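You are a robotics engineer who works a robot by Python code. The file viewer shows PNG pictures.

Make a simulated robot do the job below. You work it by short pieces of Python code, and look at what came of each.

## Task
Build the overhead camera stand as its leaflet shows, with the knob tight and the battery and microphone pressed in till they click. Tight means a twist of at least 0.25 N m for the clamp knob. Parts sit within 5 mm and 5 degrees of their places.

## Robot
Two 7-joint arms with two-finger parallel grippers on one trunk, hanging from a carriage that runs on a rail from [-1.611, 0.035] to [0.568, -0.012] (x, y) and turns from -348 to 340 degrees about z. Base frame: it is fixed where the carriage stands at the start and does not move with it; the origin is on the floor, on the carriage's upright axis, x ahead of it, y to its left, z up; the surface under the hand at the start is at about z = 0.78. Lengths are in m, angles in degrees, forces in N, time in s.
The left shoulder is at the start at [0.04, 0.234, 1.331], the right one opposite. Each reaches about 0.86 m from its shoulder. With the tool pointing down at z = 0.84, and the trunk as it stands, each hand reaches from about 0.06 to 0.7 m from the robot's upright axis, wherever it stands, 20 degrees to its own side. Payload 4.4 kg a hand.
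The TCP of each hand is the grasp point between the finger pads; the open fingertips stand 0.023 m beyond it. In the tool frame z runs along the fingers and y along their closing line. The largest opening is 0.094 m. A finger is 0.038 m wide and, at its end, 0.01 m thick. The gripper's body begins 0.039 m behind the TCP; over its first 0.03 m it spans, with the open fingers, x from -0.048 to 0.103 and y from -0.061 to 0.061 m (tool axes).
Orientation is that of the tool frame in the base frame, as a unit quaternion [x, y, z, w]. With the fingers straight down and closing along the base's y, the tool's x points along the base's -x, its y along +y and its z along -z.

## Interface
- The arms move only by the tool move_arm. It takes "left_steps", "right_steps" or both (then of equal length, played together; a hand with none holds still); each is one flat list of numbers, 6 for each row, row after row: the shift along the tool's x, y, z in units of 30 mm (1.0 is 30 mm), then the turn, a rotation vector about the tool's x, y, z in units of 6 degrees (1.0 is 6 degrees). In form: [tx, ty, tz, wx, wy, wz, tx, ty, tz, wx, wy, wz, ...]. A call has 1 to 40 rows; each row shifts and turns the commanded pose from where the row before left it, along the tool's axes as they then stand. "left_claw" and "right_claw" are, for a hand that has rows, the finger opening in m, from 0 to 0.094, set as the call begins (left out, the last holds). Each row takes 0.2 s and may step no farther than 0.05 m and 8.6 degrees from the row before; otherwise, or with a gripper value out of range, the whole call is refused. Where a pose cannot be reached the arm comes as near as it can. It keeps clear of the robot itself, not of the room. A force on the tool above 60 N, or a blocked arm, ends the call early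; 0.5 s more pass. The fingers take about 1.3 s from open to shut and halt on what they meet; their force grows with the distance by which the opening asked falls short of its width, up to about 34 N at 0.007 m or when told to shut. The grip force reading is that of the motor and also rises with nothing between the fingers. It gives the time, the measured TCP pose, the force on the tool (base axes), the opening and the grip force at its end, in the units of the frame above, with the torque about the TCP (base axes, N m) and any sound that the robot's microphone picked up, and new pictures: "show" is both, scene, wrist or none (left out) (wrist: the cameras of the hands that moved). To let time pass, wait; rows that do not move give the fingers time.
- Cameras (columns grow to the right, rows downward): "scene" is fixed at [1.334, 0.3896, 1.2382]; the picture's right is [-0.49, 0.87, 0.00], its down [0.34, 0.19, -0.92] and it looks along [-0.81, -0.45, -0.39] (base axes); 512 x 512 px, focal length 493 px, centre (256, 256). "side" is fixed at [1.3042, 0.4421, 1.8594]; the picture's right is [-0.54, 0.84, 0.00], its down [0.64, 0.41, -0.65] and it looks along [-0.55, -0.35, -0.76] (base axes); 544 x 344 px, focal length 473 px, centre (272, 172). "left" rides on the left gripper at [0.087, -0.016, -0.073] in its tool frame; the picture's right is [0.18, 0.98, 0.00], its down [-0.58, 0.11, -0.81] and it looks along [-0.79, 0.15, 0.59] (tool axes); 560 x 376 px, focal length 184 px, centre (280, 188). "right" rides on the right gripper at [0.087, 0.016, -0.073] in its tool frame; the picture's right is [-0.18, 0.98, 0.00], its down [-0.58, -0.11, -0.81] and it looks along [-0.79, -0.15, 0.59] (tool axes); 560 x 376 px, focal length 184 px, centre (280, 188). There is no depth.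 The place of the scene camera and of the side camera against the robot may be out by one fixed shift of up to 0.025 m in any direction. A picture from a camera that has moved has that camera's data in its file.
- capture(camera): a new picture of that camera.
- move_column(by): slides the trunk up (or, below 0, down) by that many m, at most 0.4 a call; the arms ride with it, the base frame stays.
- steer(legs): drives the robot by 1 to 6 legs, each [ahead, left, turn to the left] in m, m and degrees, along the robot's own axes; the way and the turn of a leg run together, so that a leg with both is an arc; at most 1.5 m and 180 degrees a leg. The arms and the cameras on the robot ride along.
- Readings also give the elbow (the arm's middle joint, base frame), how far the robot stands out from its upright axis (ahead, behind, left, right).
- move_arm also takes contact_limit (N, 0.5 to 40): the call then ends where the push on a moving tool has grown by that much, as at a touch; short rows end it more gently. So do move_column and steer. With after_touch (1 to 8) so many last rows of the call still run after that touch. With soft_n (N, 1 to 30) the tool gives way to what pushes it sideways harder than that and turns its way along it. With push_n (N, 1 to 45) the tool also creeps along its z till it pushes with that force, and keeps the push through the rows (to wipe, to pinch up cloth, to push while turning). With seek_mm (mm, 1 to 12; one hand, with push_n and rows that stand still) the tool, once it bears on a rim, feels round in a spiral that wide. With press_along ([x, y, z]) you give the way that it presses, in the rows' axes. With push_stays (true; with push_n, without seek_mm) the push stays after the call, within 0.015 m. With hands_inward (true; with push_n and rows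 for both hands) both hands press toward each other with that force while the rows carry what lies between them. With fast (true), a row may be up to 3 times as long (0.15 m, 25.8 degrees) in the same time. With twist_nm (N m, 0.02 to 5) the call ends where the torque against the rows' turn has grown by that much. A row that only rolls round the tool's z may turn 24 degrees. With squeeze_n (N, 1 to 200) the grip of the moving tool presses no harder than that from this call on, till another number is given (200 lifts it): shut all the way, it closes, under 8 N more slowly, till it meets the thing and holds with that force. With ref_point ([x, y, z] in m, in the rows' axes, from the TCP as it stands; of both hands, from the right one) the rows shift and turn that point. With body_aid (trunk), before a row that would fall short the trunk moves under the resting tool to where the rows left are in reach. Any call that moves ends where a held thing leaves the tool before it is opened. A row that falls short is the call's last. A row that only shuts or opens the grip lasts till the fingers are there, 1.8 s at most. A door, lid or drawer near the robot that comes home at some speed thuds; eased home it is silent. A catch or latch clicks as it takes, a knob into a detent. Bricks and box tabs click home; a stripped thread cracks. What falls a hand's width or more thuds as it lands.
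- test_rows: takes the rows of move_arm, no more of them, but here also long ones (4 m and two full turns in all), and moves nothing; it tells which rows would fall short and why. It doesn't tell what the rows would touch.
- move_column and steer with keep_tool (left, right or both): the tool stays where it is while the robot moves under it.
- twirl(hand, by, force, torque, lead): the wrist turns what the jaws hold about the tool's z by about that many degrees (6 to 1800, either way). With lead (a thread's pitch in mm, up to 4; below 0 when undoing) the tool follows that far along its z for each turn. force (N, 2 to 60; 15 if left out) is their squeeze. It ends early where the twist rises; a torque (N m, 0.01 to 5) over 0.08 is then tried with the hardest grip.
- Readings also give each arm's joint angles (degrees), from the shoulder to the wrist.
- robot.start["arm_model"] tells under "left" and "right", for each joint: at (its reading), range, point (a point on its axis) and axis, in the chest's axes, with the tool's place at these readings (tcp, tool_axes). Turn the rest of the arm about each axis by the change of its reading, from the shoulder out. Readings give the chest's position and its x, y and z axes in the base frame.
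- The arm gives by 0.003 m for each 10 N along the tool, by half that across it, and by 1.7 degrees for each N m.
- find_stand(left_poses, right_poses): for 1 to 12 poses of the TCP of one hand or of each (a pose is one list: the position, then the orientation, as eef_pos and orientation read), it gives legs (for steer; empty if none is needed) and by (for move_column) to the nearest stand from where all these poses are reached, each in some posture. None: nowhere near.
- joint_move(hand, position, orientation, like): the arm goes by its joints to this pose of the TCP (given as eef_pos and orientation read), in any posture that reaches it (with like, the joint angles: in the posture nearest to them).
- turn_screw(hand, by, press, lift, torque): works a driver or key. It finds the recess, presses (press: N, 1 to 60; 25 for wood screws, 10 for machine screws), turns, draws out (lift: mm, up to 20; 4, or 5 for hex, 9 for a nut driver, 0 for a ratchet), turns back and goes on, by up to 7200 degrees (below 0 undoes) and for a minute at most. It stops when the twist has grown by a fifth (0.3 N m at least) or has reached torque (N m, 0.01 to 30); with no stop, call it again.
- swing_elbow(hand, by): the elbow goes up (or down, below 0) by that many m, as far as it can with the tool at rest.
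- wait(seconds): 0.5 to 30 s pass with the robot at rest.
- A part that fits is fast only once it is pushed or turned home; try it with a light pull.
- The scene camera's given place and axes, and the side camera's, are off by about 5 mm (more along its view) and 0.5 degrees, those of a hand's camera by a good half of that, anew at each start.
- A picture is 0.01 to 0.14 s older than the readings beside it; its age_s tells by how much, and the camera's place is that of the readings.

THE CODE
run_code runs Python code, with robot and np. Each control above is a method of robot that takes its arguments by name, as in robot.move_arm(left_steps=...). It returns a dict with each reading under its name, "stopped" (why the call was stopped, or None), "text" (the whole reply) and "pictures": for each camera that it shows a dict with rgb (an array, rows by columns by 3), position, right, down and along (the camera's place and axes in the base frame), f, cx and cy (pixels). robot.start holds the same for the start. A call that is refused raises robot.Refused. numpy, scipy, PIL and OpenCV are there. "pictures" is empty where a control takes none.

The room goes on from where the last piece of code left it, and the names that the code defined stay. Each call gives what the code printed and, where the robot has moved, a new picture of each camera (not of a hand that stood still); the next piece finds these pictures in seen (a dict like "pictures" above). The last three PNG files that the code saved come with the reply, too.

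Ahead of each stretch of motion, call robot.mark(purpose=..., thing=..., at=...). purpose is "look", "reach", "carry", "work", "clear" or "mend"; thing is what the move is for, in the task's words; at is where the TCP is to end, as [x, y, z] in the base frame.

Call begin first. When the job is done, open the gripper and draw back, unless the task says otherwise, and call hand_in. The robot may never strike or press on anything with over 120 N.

Request:
begin()

```text
The code runs in /workdir/runs/start0.
t: 0.0
left_eef_pos: [0.501, 0.1348, 1.0681]
left_orientation: [0.0, 1.0, 0.0, 0.0]
left_force: [0.0, 0.1, -0.6]
left_ft_torque: [0.0, -0.02, 0.0]
left_grip_width: 0.094
left_gripper_force: 0.0
left_joint angles: [47.2, 24.8, -47.5, 103.9, 54.2, -115.2, 55.9]
left_elbow: [0.3114, 0.373, 1.1082]
right_eef_pos: [0.5309, -0.3022, 1.1228]
right_orientation: [0.001, 1.0, 0.001, 0.0]
right_force: [-0.3, -0.1, 0.2]
right_ft_torque: [0.02, -0.04, -0.01]
right_grip_width: 0.0939
right_gripper_force: 0.1
right_joint angles: [49.7, 41.5, -37.5, 100.3, 62.7, -115.2, 38.8]
right_elbow: [0.2794, -0.4674, 1.1616]
trunk travel left (down, up): [-0.468, 0.302]
robot x, y, heading: [-0.0003, -0.0036, 0.1]
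stands out: [0.587, 0.094, 0.449, 0.553]
chest position: [-0.0002, -0.0009, 1.3318]
chest axes: [[1.0, 0.0, 0.0], [0.0, 1.0, 0.0], [0.0, 0.0, 1.0]]
at 0 s; pictures: scene, right, left, side
```

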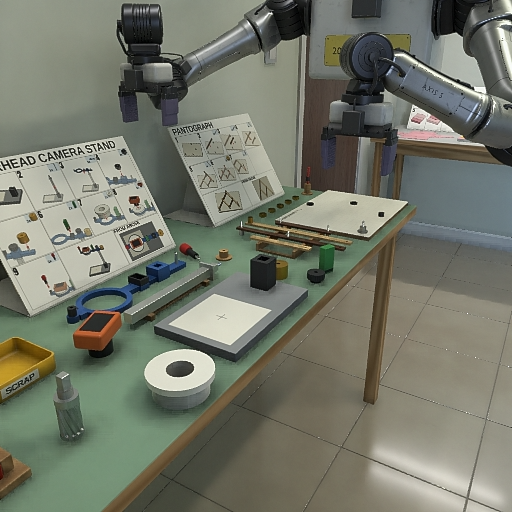

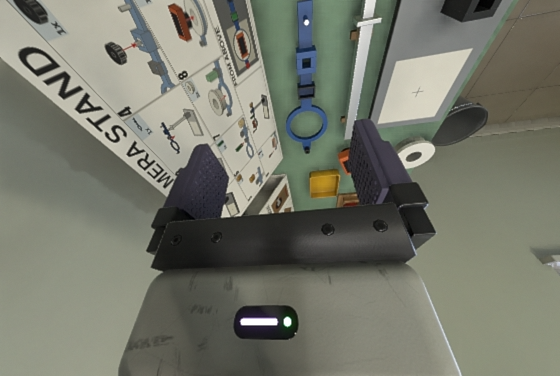

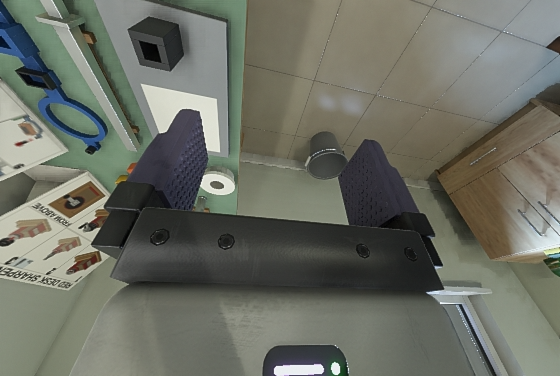

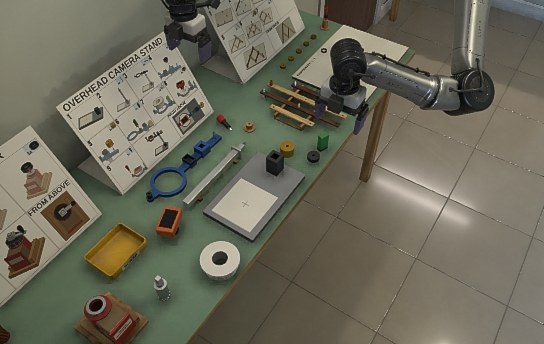

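```python
from PIL import Image
import numpy as np
print(robot.start.keys())
P=robot.start['pictures']
for k,p in P.items():
    print(k,{a:(b if a!='rgb' else b.shape) for a,b in p.items()})
print(robot.start['arm_model'])
def crop(p,box,s,name):
    im=Image.fromarray(p['rgb'] if isinstance(p,dict) else p).crop(box)
    im=im.resize((int(im.width*s),int(im.height*s)),Image.LANCZOS); im.save(name)
crop(P['scene'],(0,125,190,320),6,'a.png')
crop(P['side'],(50,25,220,200),6,'b.png')
crop(P['right'],(0,0,300,230),4,'c.png')
```

```text
dict_keys(['stopped', 'text', 't', 'left_eef_pos', 'left_orientation', 'left_force', 'left_ft_torque', 'left_grip_width', 'left_gripper_force', 'left_joint angles', 'left_elbow', 'right_eef_pos', 'right_orientation', 'right_force', 'right_ft_torque', 'right_grip_width', 'right_gripper_force', 'right_joint angles', 'right_elbow', 'trunk travel left (down, up)', 'robot x, y, heading', 'stands out', 'chest position', 'chest axes', 'pictures', 'arm_model'])
scene {'position': array([1.334 , 0.3896, 1.2382]), 'right': array([-0.4874,  0.8732,  0.    ]), 'down': array([ 0.3365,  0.1879, -0.9227]), 'along': array([-0.8057, -0.4498, -0.3854]), 'f': 493.3, 'cx': 256.0, 'cy': 256.0, 'age_s': 0.091, 'rgb': (512, 512, 3)}
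right {'position': array([ 0.4437, -0.285 ,  1.1977]), 'right': array([ 1.835e-01,  9.831e-01, -2.000e-04]), 'down': array([ 0.5816, -0.1084,  0.8062]), 'along': array([ 0.7925, -0.1481, -0.5916]), 'f': 183.5, 'cx': 280.0, 'cy': 188.0, 'age_s': 0.089, 'rgb': (376, 560, 3)}
left {'position': array([0.4147, 0.1167, 1.1413]), 'right': array([-1.843e-01,  9.829e-01, -4.000e-04]), 'down': array([0.5818, 0.1094, 0.8059]), 'along': array([ 0.7921,  0.1483, -0.592 ]), 'f': 183.5, 'cx': 280.0, 'cy': 188.0, 'age_s': 0.106, 'rgb': (376, 560, 3)}
side {'position': array([1.3042, 0.4421, 1.8594]), 'right': array([-0.5382,  0.8428,  0.    ]), 'down': array([ 0.6428,  0.4105, -0.6467]), 'along': array([-0.5451, -0.3481, -0.7627]), 'f': 472.6, 'cx': 272.0, 'cy': 172.0, 'age_s': 0.086, 'rgb': (344, 544, 3)}
{'left': {'at': [47.18, 24.85, -47.46, 103.89, 54.18, -115.17, 55.95], 'range': [[-66.0, 170.0], [-23.0, 147.0], [-147.0, 147.0], [2.0, 144.0], [-164.0, 164.0], [-115.0, 115.0], [-172.0, 172.0]], 'point': [[0.04, 0.1614, 0.0], [0.04, 0.2343, 0.0], [0.1148, 0.2816, -0.0693], [0.3107, 0.3708, -0.2221], [0.3889, 0.3004, -0.1944], [0.5011, 0.1344, -0.1003], [0.501, 0.1344, -0.1553]], 'axis': [[0.0, -1.0, 0.0], [0.6797, 0.0, 0.7335], [-0.6655, -0.4202, 0.6168], [-0.2925, -0.6135, -0.7336], [-0.5068, 0.7499, -0.4251], [-0.8287, -0.5597, 0.0007], [0.0007, 0.0002, 1.0]], 'slides': [False, False, False, False, False, False, False], 'tcp': [0.5009, 0.1344, -0.2623], 'tool_axes': [[-1.0, 0.0003, 0.0007], [0.0003, 1.0, -0.0002], [-0.0007, -0.0002, -1.0]]}, 'right': {'at': [49.69, 41.54, -37.5, 100.34, 62.67, -115.17, 38.77], 'range': [[-66.0, 170.0], [-23.0, 147.0], [-147.0, 147.0], [2.0, 144.0], [-164.0, 164.0], [-115.0, 115.0], [-172.0, 172.0]], 'point': [[0.04, -0.1614, 0.0], [0.04, -0.2344, 0.0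], [0.1041, -0.3089, -0.0544], [0.2794, -0.4684, -0.1706], [0.3751, -0.4272, -0.1393], [0.5312, -0.3016, -0.0452], [0.5312, -0.3017, -0.1002]], 'axis': [[0.0, -1.0, 0.0], [-0.647, 0.0, -0.7625], [0.5708, -0.6631, -0.4843], [-0.0073, -0.5938, 0.8045], [0.7054, 0.5673, 0.4251], [0.6264, -0.7795, 0.0009], [0.0004, -0.0008, -1.0]], 'slides': [False, False, False, False, False, False, False], 'tcp': [0.5312, -0.3018, -0.2072], 'tool_axes': [[-1.0, -0.0003, -0.0004], [-0.0003, 1.0, -0.0008], [0.0004, -0.0008, -1.0]]}}
at 0 s; pictures: a.png, b.png, c.png
```

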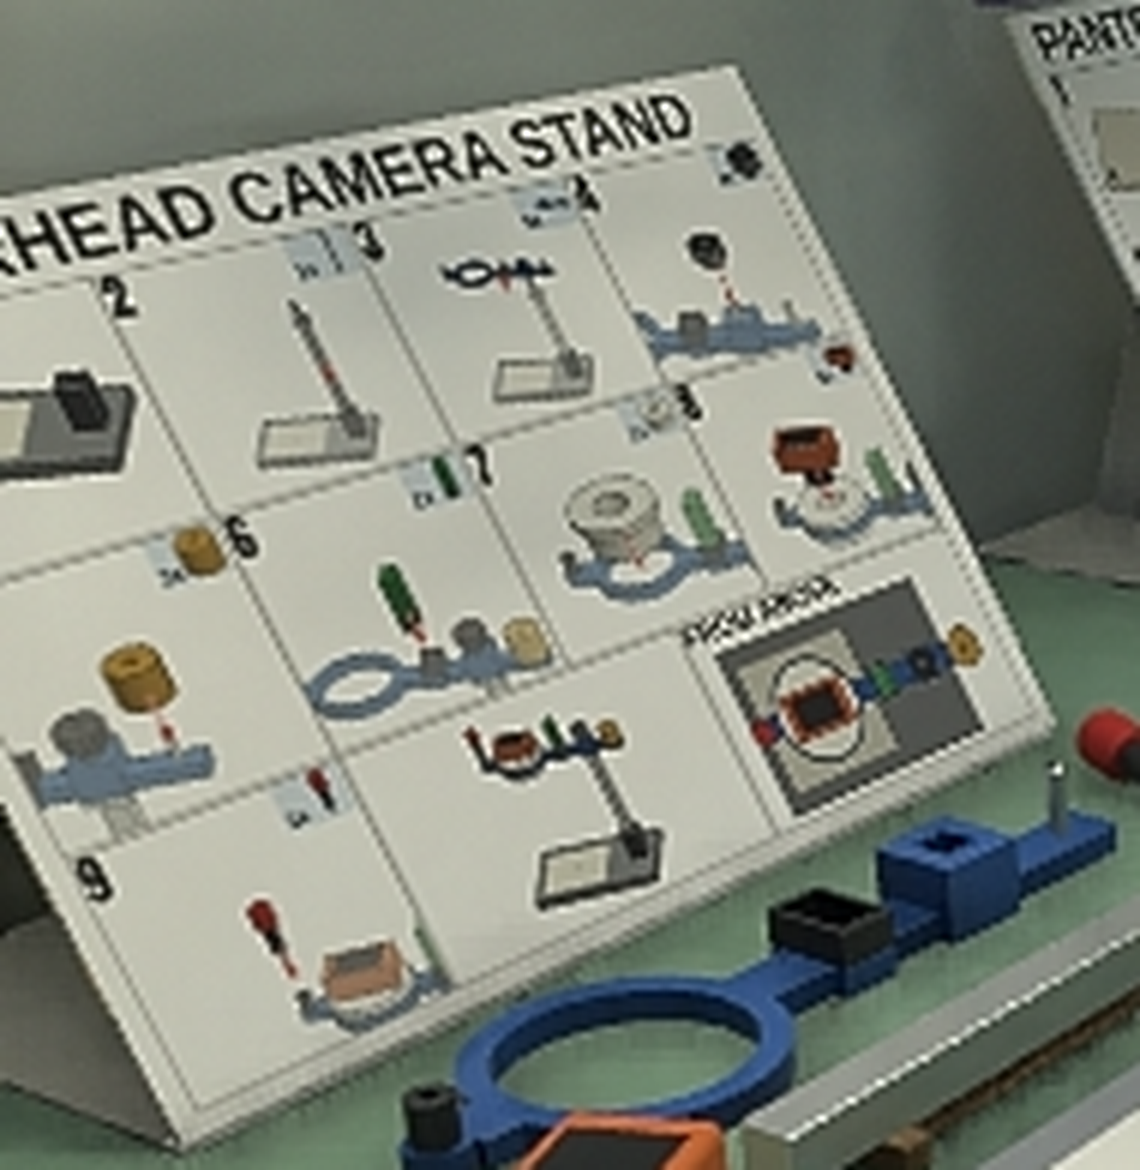

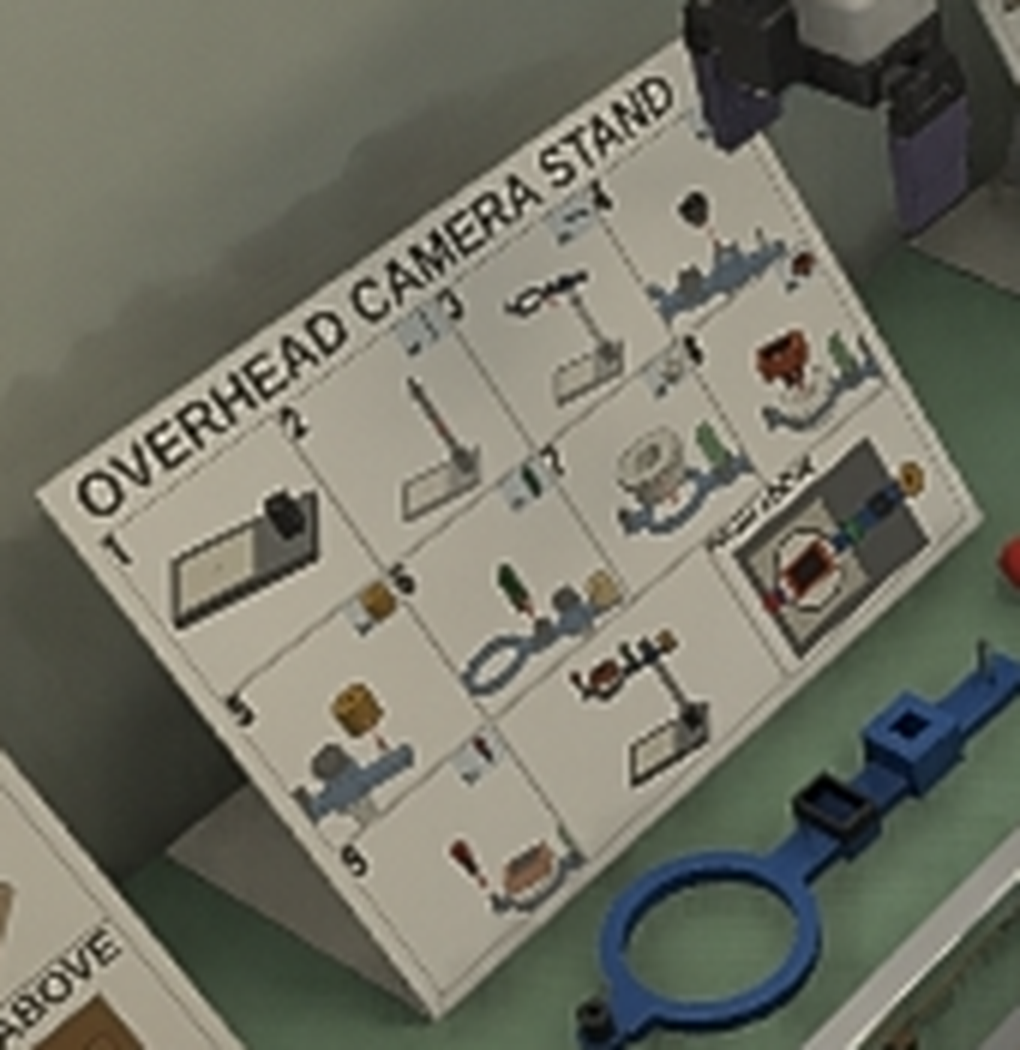

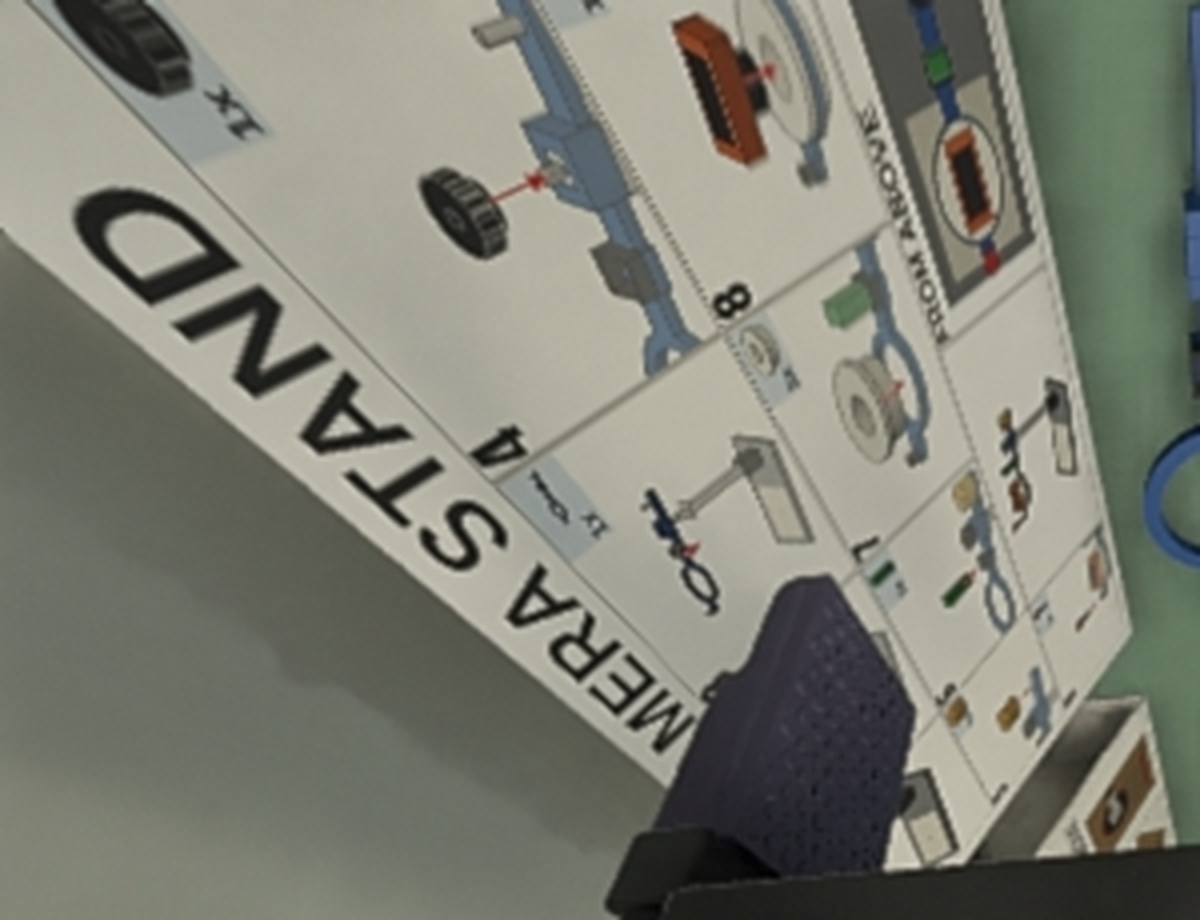

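```python
crop(P['scene'],(50,220,220,380),7,'a.png')
crop(P['scene'],(170,215,350,335),7,'b.png')
crop(P['side'],(135,100,345,290),6,'c.png')
```

```text
at 0 s; pictures: a.png, b.png, c.png
```

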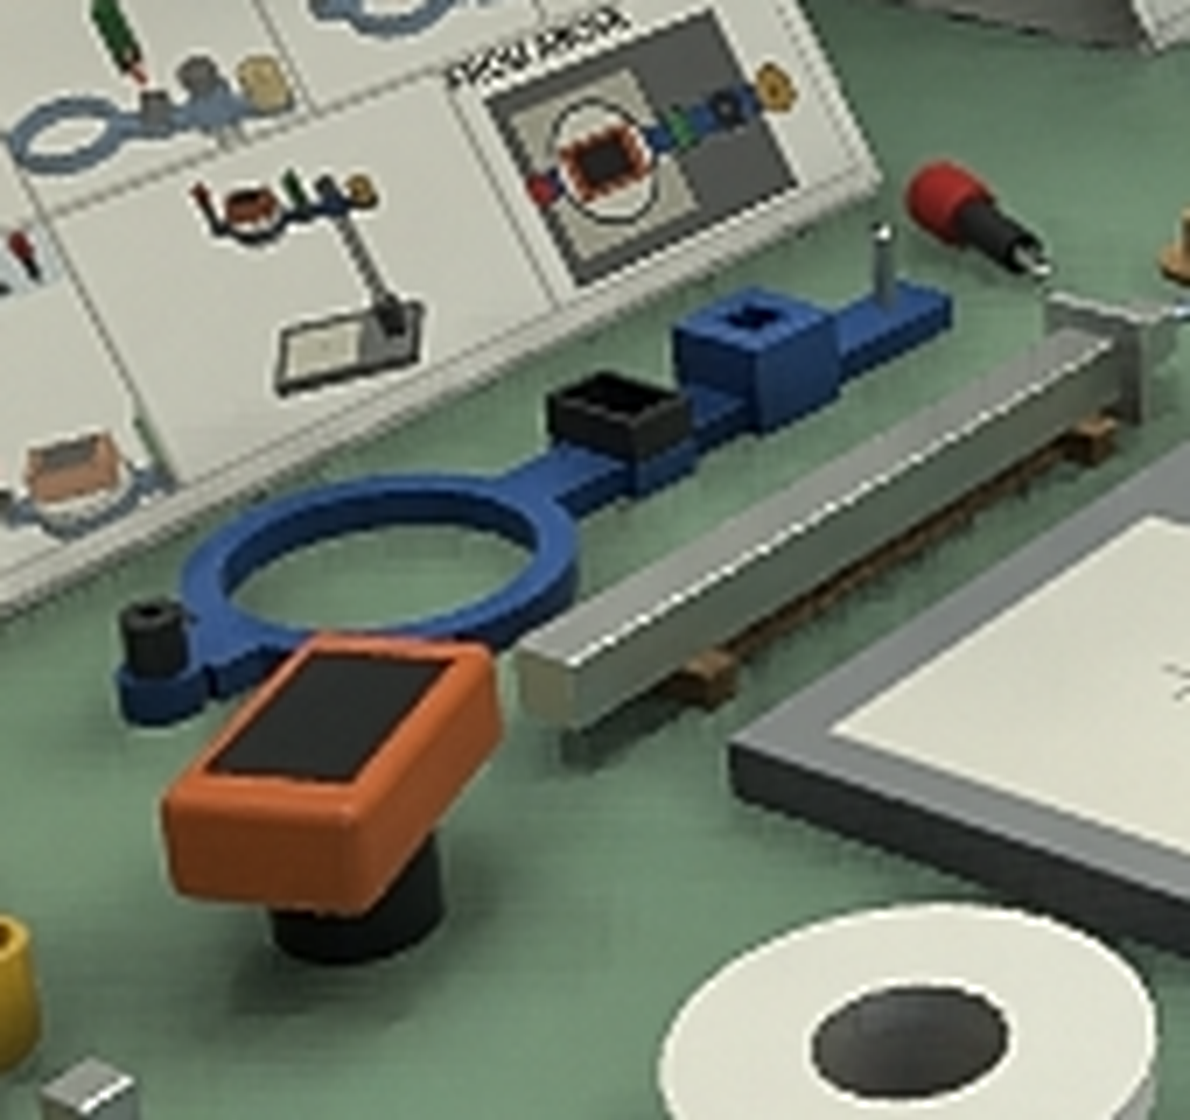

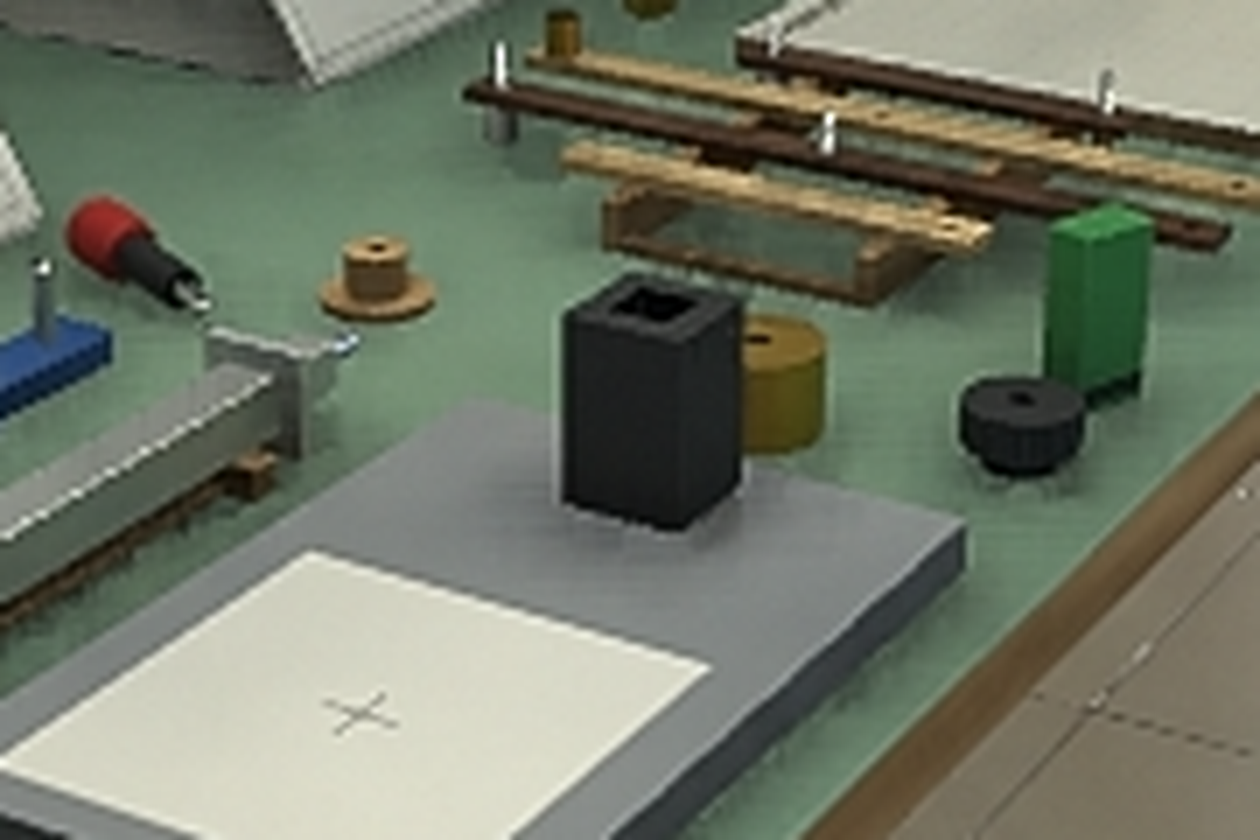

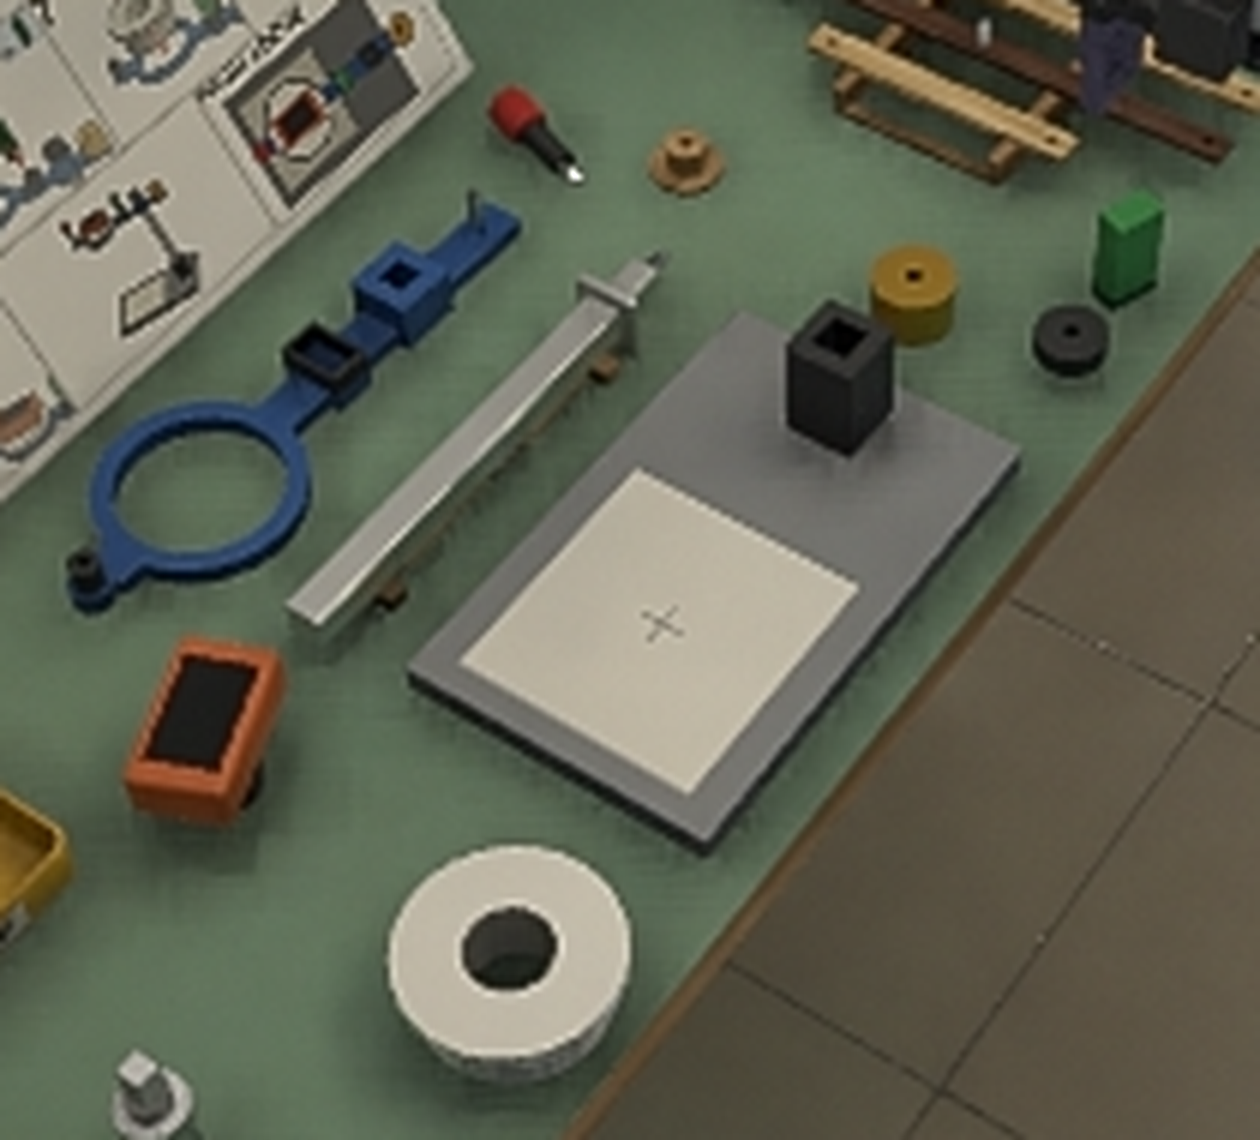

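```python
crop(P['right'],(260,0,520,200),5,'a.png')
crop(P['left'],(0,0,260,210),5,'b.png')
```

```text
at 0 s; pictures: a.png, b.png
```

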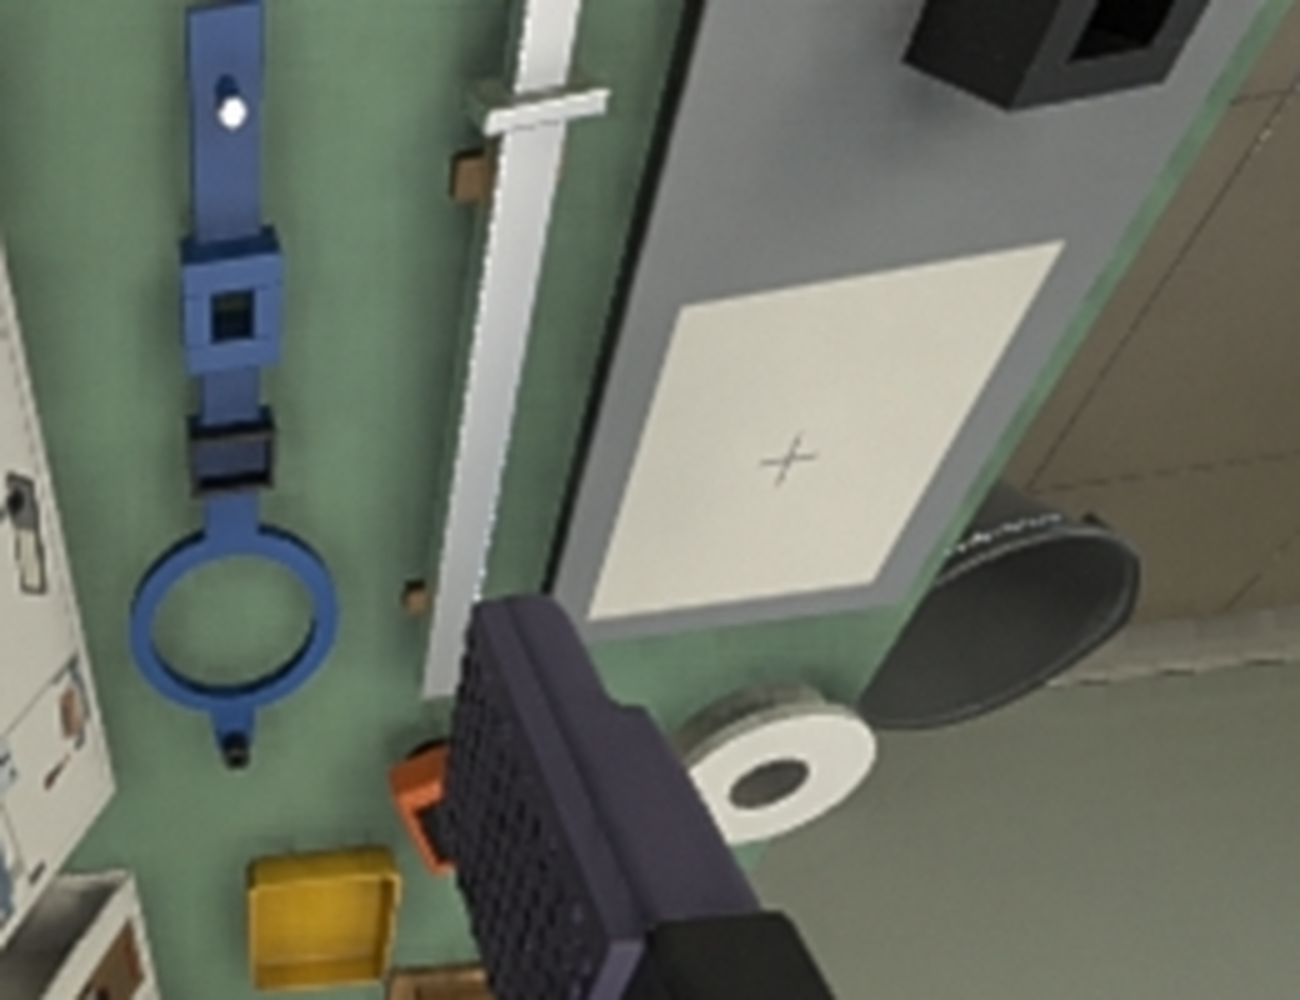

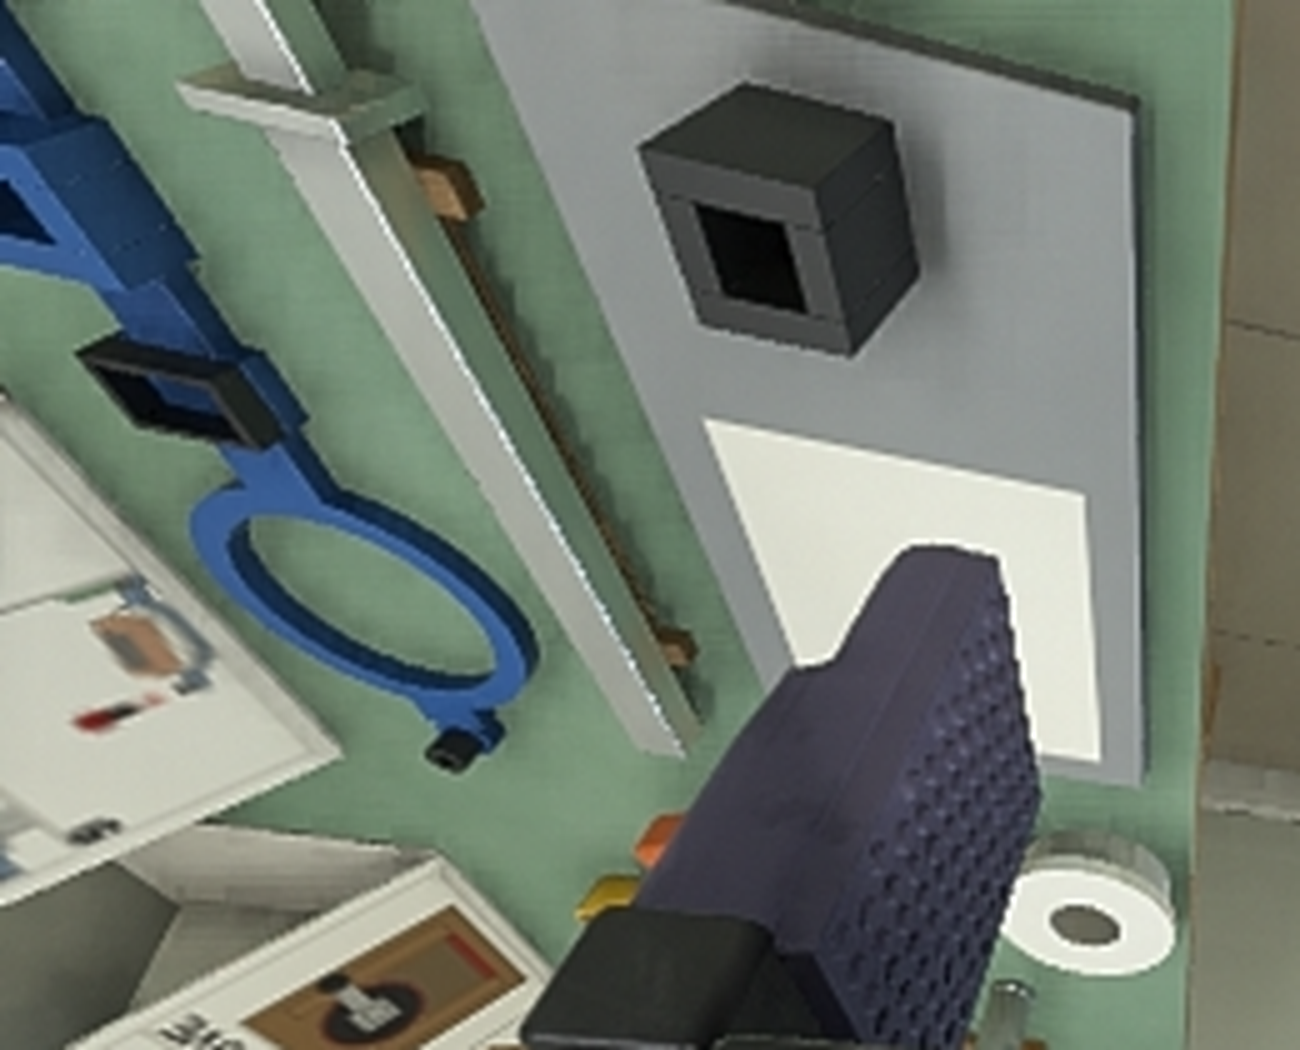

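```python
from scipy.spatial.transform import Rotation as Rot
from scipy.optimize import least_squares
import cv2
np.set_printoptions(precision=4,suppress=True,linewidth=150)
def ray(p,u,v):
    d=np.array(p['along'])+np.array(p['right'])*(u-p['cx'])/p['f']+np.array(p['down'])*(v-p['cy'])/p['f']
    return np.array(p['position']),d/np.linalg.norm(d)
def proj(p,X):
    d=np.asarray(X,float)-p['position']
    z=d@p['along']
    return np.stack([p['cx']+p['f']*(d@p['right'])/z,p['cy']+p['f']*(d@p['down'])/z],-1)
def onz(p,u,v,z):
    o,d=ray(p,u,v); return o+d*(z-o[2])/d[2]
def tri(obs):
    A=np.zeros((3,3));b=np.zeros(3)
    for p,uv in obs:
        o,d=ray(p,*uv);M=np.eye(3)-np.outer(d,d);A+=M;b+=M@o
    X=np.linalg.solve(A,b)
    return X,[np.round(proj(p,X)-uv,1) for p,uv in obs]
sd=lambda x,y:('side',(135+x/6,100+y/6))
sa=lambda x,y:('scene',(50+x/7,220+y/7))
sb=lambda x,y:('scene',(170+x/7,215+y/7))
rr=lambda x,y:('right',(260+x/5,y/5))
ll=lambda x,y:('left',(x/5,y/5))
F={'pA':[sd(639,468),sb(311,550),rr(681,308),ll(704,418)],
'pB':[sd(859,587),sb(712,665),rr(1064,240),ll(1085,494)],
'pC':[sd(689,795),rr(873,582),ll(1101,761)],
'pD':[sd(460,662),sa(832,733),rr(588,620)],
'cross':[sd(662,623),sb(361,714),rr(789,459)],
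's--':[sd(833,301),sb(628,272),ll(639,149)],
's-+':[sd(894,334),sb(743,294),ll(815,190)],
's++':[sd(848,378),sb(680,336),ll(853,357),rr(1165,82)],
's+-':[sd(786,345),sb(563,314),ll(702,324),rr(1012,108)],
'b-+':[sd(1020,449),sb(966,521),ll(1131,112)],
'b+-':[sd(409,671),sa(730,741)],
'b++':[sd(706,841),ll(1141,784)],
'colend-':[sd(287,605),sa(518,650),rr(422,697),ll(640,749)],
'colend+':[sd(315,624),sa(572,667),ll(685,756)],
'hub':[sd(400,273),sa(755,317),rr(233,313)],
'pin':[sd(473,192),sa(882,230),rr(232,112)],
'jack':[sd(83,562),sa(151,611),rr(236,755),ll(445,757)],
'ring':[sd(510,948),sa(910,1041),rr(770,784),ll(1085,924)],
'cw':[sd(914,274),sb(758,340)],
'knob':[sd(1071,331),sb(1022,398)],
'bat':[sd(1131,212),sb(1100,222)],
'michead':[sd(517,113),sb(108,236)],
'mictip':[sd(578,180),sb(207,306)],
'holder':[sd(686,144),sb(377,247)],
'stud':[sd(661,257),sb(352,342)],
}
for k,v in F.items():
    print(k,*tri([(P[c],uv) for c,uv in v]))
    h=[(P[c],uv) for c,uv in v if c in('left','right')]
    if len(h)==2: print('    hands',*tri(h))
```

```text
pA [ 0.6162 -0.1003  0.7997] [array([0.6, 1. ]), array([ 1.8, -1.4]), array([-2.7, -1.6]), array([-0.1,  3.2])]
    hands [ 0.614  -0.0971  0.8022] [array([ 0. , -2.8]), array([0.7, 2.9])]
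pB [0.6194 0.0284 0.7992] [array([0.9, 1.1]), array([ 2.2, -1.4]), array([-2.7, -1.3]), array([-1.9,  2.4])]
    hands [0.6182 0.0324 0.7993] [array([ 0.3, -2.6]), array([0.2, 2.3])]
pC [0.7554 0.0267 0.8016] [array([1.5, 0.3]), array([-1.2, -0.9]), array([-0.8,  1.6])]
    hands [0.7545 0.0288 0.8013] [array([-0.2, -1.4]), array([0.1, 1.3])]
pD [ 0.7565 -0.1022  0.8021] [array([0.5, 1.2]), array([ 1.7, -2. ]), array([-1.9,  0.7])]
cross [ 0.6886 -0.0374  0.8021] [array([0.4, 1.1]), array([ 1.7, -2.2]), array([-2.6,  0.9])]
s-- [ 0.5142 -0.0568  0.853 ] [array([-0.2,  0.6]), array([1.1, 0. ]), array([-2.6, -0.4])]
s-+ [ 0.5157 -0.0187  0.8534] [array([0.5, 0.5]), array([0.9, 0.5]), array([-3.8,  0.2])]
s++ [ 0.5563 -0.0167  0.8598] [array([1.3, 1. ]), array([ 1.4, -1.2]), array([-1.9,  3.9]), array([-3.7, -2. ])]
    hands [ 0.5548 -0.0126  0.8606] [array([0.7, 3.6]), array([ 1. , -4.1])]
s+- [ 0.5551 -0.054   0.859 ] [array([0.8, 1.1]), array([ 1.7, -1.6]), array([-0.8,  3.9]), array([-3.8, -1.9])]
    hands [ 0.5533 -0.0504  0.8609] [array([0.9, 3.6]), array([ 0.7, -3.8])]
b-+ [0.5005 0.0474 0.7922] [array([1. , 1.1]), array([ 1.2, -0.4]), array([-4.3, -0.3])]
b+- [ 0.7675 -0.1279  0.7943] [array([-0.6,  0. ]), array([ 0.9, -0. ])]
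b++ [0.7695 0.0435 0.7956] [array([1. , 0.6]), array([-1.2,  0.2])]
colend- [ 0.7778 -0.1833  0.8122] [array([0.8, 0.9]), array([ 2.1, -1.2]), array([-2.4, -0.4]), array([0.5, 1.8])]
    hands [ 0.7718 -0.1793  0.8167] [array([-0.3, -1.3]), array([0.2, 1.5])]
colend+ [ 0.7777 -0.1693  0.8087] [array([0.3, 0.7]), array([0.6, 0.1]), array([-1.4,  0.2])]
hub [ 0.5868 -0.2666  0.8142] [array([0.8, 1.4]), array([ 1. , -1.6]), array([-2.4,  1.5])]
pin [ 0.528  -0.2634  0.8235] [array([0.9, 1.6]), array([ 0.6, -1.9]), array([-2.7,  1.5])]
jack [ 0.8062 -0.2822  0.8081] [array([1.1, 0.6]), array([2.5, 0.1]), array([-2.6,  0.3]), array([1. , 2.1])]
    hands [ 0.797  -0.2755  0.8139] [array([-0.3, -1.1]), array([0.2, 1.3])]
ring [0.8702 0.0128 0.8198] [array([0.6, 1. ]), array([ 3.9, -1.2]), array([-2.4, -0.3]), array([-0.7,  1.3])]
    hands [0.8655 0.0157 0.8221] [array([-0.3, -1.1]), array([0. , 1.1])]
cw [ 0.4313 -0.0584  0.7996] [array([0.2, 0. ]), array([-0.4, -0.1])]
knob [0.4164 0.0262 0.7923] [array([0.2, 0. ]), array([-0.3, -0.1])]
bat [0.3623 0.028  0.8329] [array([0.3, 0.1]), array([-0.5, -0.1])]
michead [ 0.4343 -0.3118  0.7867] [array([ 0., -0.]), array([-0.1, -0. ])]
mictip [ 0.4507 -0.2589  0.7771] [array([ 0.2, -0. ]), array([-0.3, -0. ])]
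holder [ 0.4094 -0.2159  0.7927] [array([ 0.1, -0. ]), array([-0.2, -0. ])]
stud [ 0.4875 -0.1767  0.7953] [array([0.5, 0. ]), array([-0.8, -0.1])]
at 0 s; pictures: none, as the robot has not moved
```

```python
crop(P['left'],(0,0,560,376),2.5,'a.png')
crop(P['right'],(0,0,560,376),2.5,'b.png')
a=Image.fromarray(P['scene']['rgb']).crop((105,0,205,135)).resize((700,945),Image.LANCZOS)
b=Image.fromarray(P['scene']['rgb']).crop((310,50,410,185)).resize((700,945),Image.LANCZOS)
c=Image.new('RGB',(1400,945));c.paste(a,(0,0));c.paste(b,(700,0));c.save('c.png')
print(robot.start['text'])
import time
print([m for m in dir(robot) if not m.startswith('_')])
```

```text
t: 0.0
left_eef_pos: [0.501, 0.1348, 1.0681]
left_orientation: [0.0, 1.0, 0.0, 0.0]
left_force: [0.0, 0.1, -0.6]
left_ft_torque: [0.0, -0.02, 0.0]
left_grip_width: 0.094
left_gripper_force: 0.0
left_joint angles: [47.2, 24.8, -47.5, 103.9, 54.2, -115.2, 55.9]
left_elbow: [0.3114, 0.373, 1.1082]
right_eef_pos: [0.5309, -0.3022, 1.1228]
right_orientation: [0.001, 1.0, 0.001, 0.0]
right_force: [-0.3, -0.1, 0.2]
right_ft_torque: [0.02, -0.04, -0.01]
right_grip_width: 0.0939
right_gripper_force: 0.1
right_joint angles: [49.7, 41.5, -37.5, 100.3, 62.7, -115.2, 38.8]
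right_elbow: [0.2794, -0.4674, 1.1616]
trunk travel left (down, up): [-0.468, 0.302]
robot x, y, heading: [-0.0003, -0.0036, 0.1]
stands out: [0.587, 0.094, 0.449, 0.553]
chest position: [-0.0002, -0.0009, 1.3318]
chest axes: [[1.0, 0.0, 0.0], [0.0, 1.0, 0.0], [0.0, 0.0, 1.0]]
['Refused', 'start']
at 0 s; pictures: a.png, b.png, c.png
```

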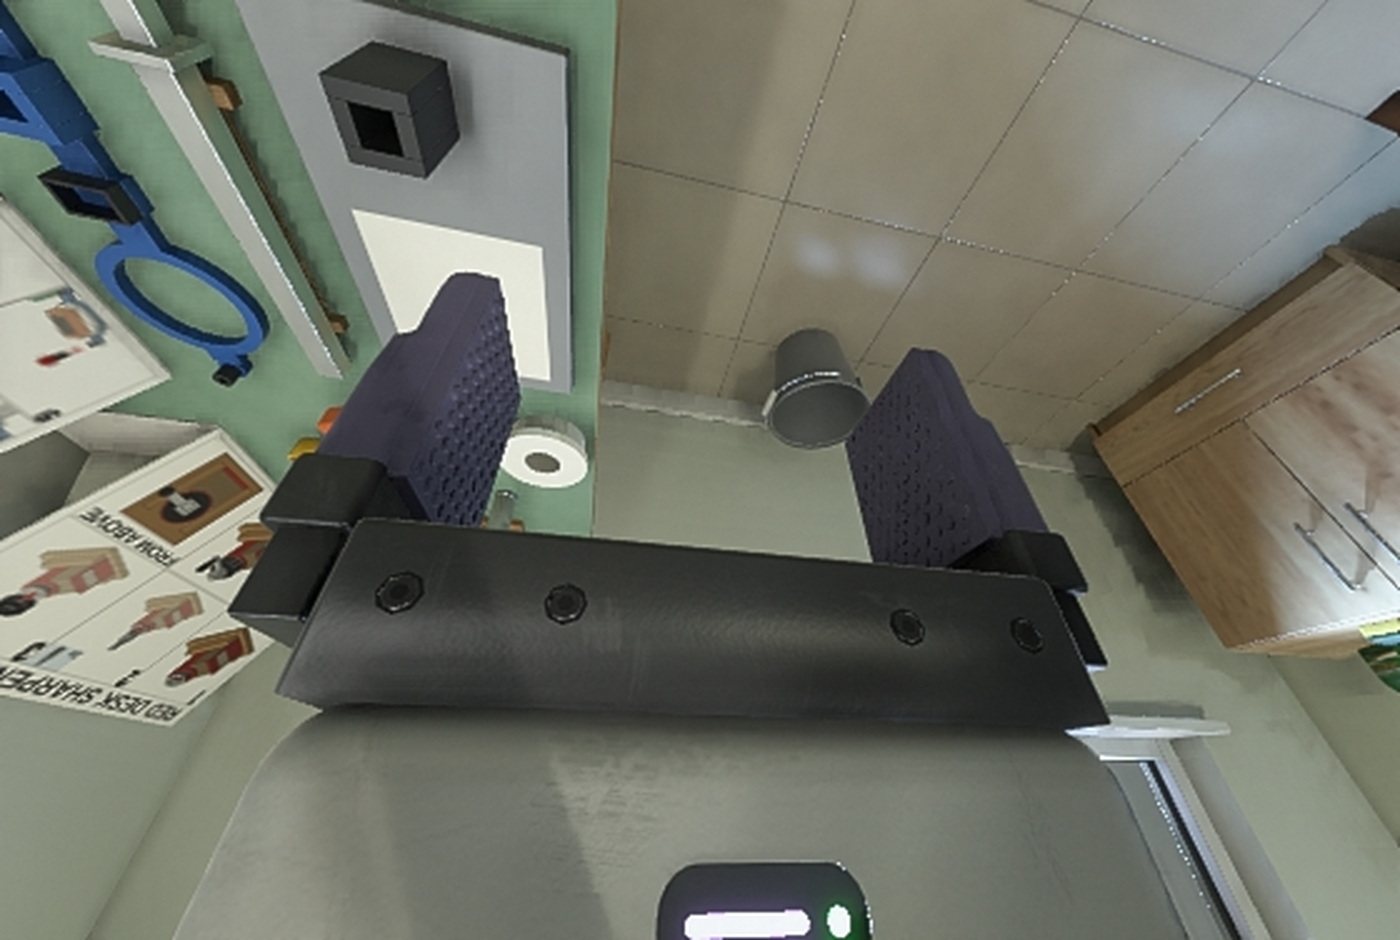

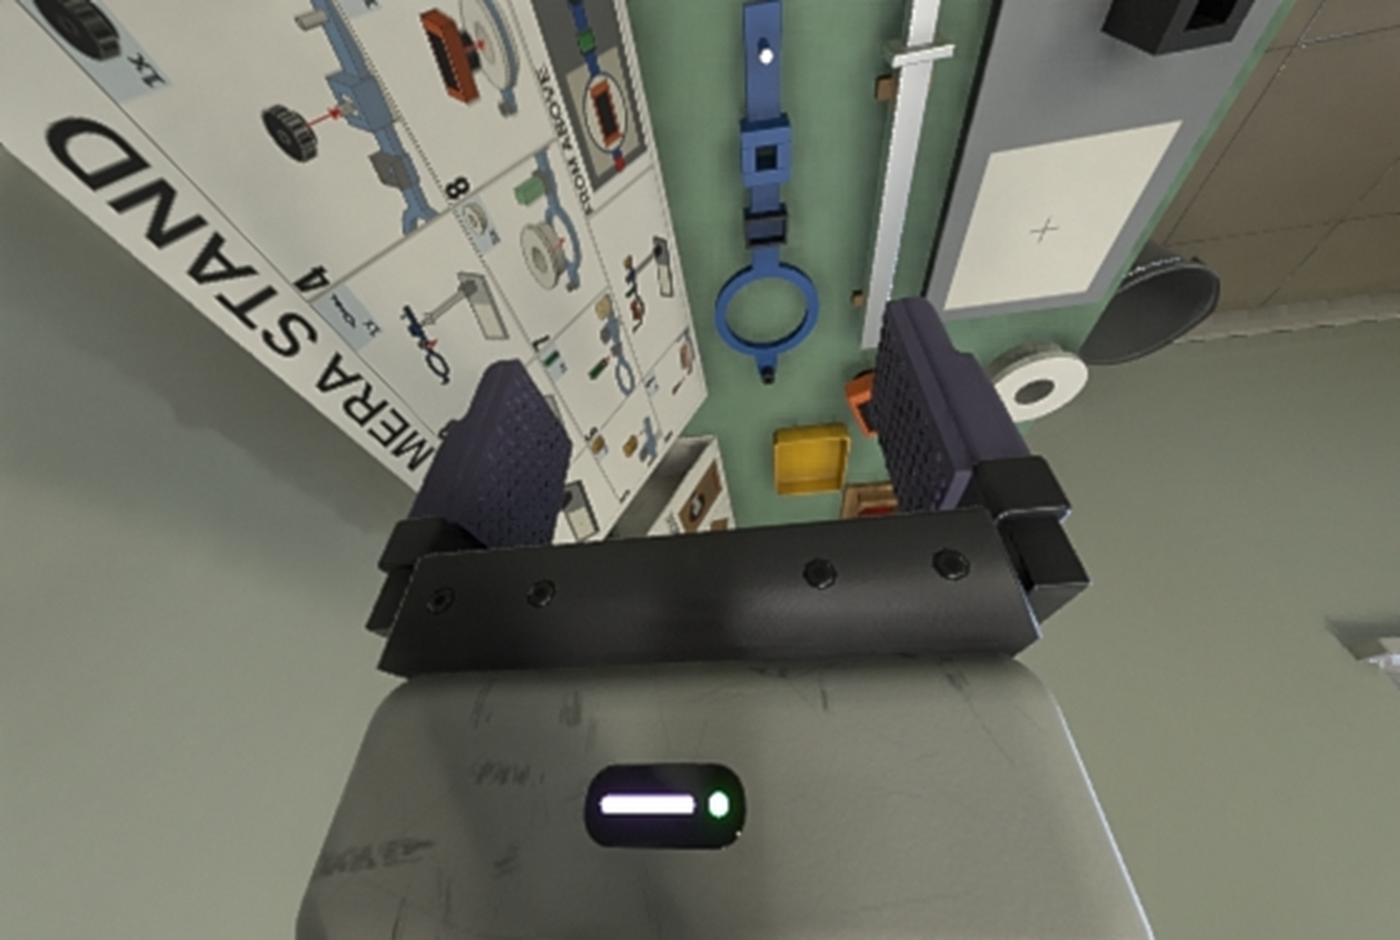

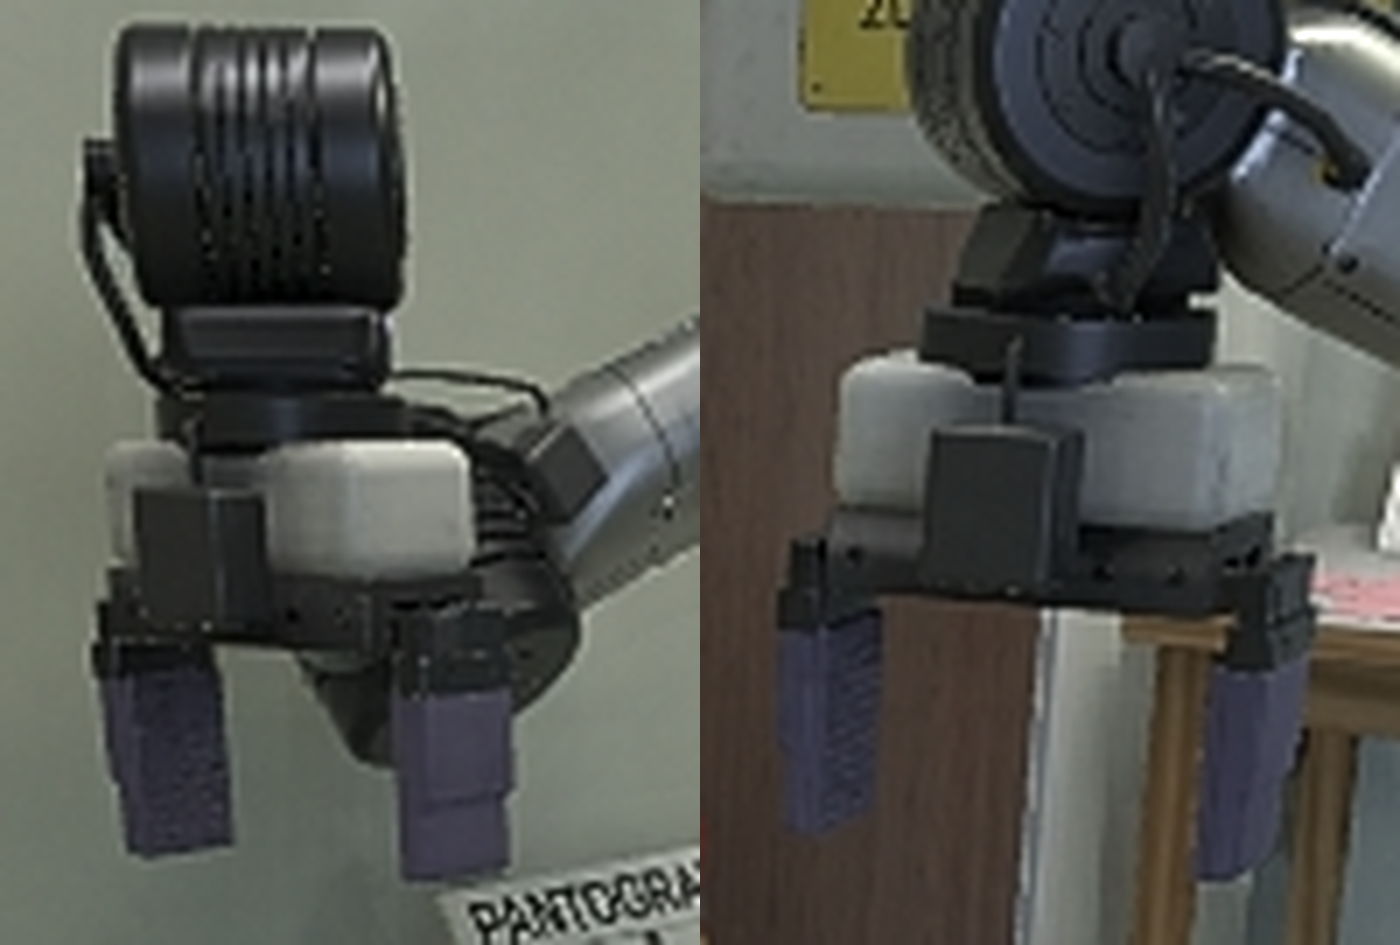

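```python
r=robot.capture(camera='left');print(r.keys(),r['text'])
def grab(cam,n=4,verbose=False):
    ps=[robot.capture(camera=cam)['pictures'][cam] for i in range(n)]
    if verbose:
        for p in ps: print(p['position'],p['along'],p['right'],p['f'])
        print('noise',np.std(ps[0]['rgb'].astype(float)-ps[1]['rgb']))
    q=dict(ps[0]);q['img']=np.mean([p['rgb'] for p in ps],0).astype(np.float32);q['rgb']=np.clip(q['img']+.5,0,255).astype(np.uint8);q['cam']=cam
    q['position']=np.mean([p['position'] for p in ps],0)
    return q
PIC={}
for c in ['left','right','scene','side']:
    PIC[c+'0']=grab(c,4,True)
```

```text
dict_keys(['stopped', 'text', 'taken', 'pictures']) taken
[0.4147 0.1167 1.1413] [ 0.7921  0.1483 -0.592 ] [-0.1843  0.9829 -0.0004] 183.5
[0.4147 0.1167 1.1413] [ 0.7921  0.1483 -0.592 ] [-0.1843  0.9829 -0.0004] 183.5
[0.4147 0.1167 1.1413] [ 0.7921  0.1483 -0.592 ] [-0.1843  0.9829 -0.0004] 183.5
[0.4147 0.1167 1.1413] [ 0.7921  0.1483 -0.592 ] [-0.1843  0.9829 -0.0004] 183.5
noise 1.3167016558581868
[ 0.4437 -0.285   1.1977] [ 0.7925 -0.1481 -0.5916] [ 0.1835  0.9831 -0.0002] 183.5
[ 0.4437 -0.285   1.1977] [ 0.7925 -0.1481 -0.5916] [ 0.1835  0.9831 -0.0002] 183.5
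[ 0.4437 -0.285   1.1977] [ 0.7925 -0.1481 -0.5916] [ 0.1835  0.9831 -0.0002] 183.5
[ 0.4437 -0.285   1.1977] [ 0.7925 -0.1481 -0.5916] [ 0.1835  0.9831 -0.0002] 183.5
noise 1.8395962660698824
[1.334  0.3896 1.2382] [-0.8057 -0.4498 -0.3854] [-0.4874  0.8732  0.    ] 493.3
[1.334  0.3896 1.2382] [-0.8057 -0.4498 -0.3854] [-0.4874  0.8732  0.    ] 493.3
[1.334  0.3896 1.2382] [-0.8057 -0.4498 -0.3854] [-0.4874  0.8732  0.    ] 493.3
[1.334  0.3896 1.2382] [-0.8057 -0.4498 -0.3854] [-0.4874  0.8732  0.    ] 493.3
noise 1.0979114514170438
[1.3042 0.4421 1.8594] [-0.5451 -0.3481 -0.7627] [-0.5382  0.8428  0.    ] 472.6
[1.3042 0.4421 1.8594] [-0.5451 -0.3481 -0.7627] [-0.5382  0.8428  0.    ] 472.6
[1.3042 0.4421 1.8594] [-0.5451 -0.3481 -0.7627] [-0.5382  0.8428  0.    ] 472.6
[1.3042 0.4421 1.8594] [-0.5451 -0.3481 -0.7627] [-0.5382  0.8428  0.    ] 472.6
noise 1.0802669301943402
at 0 s; pictures: none, as the robot has not moved
```

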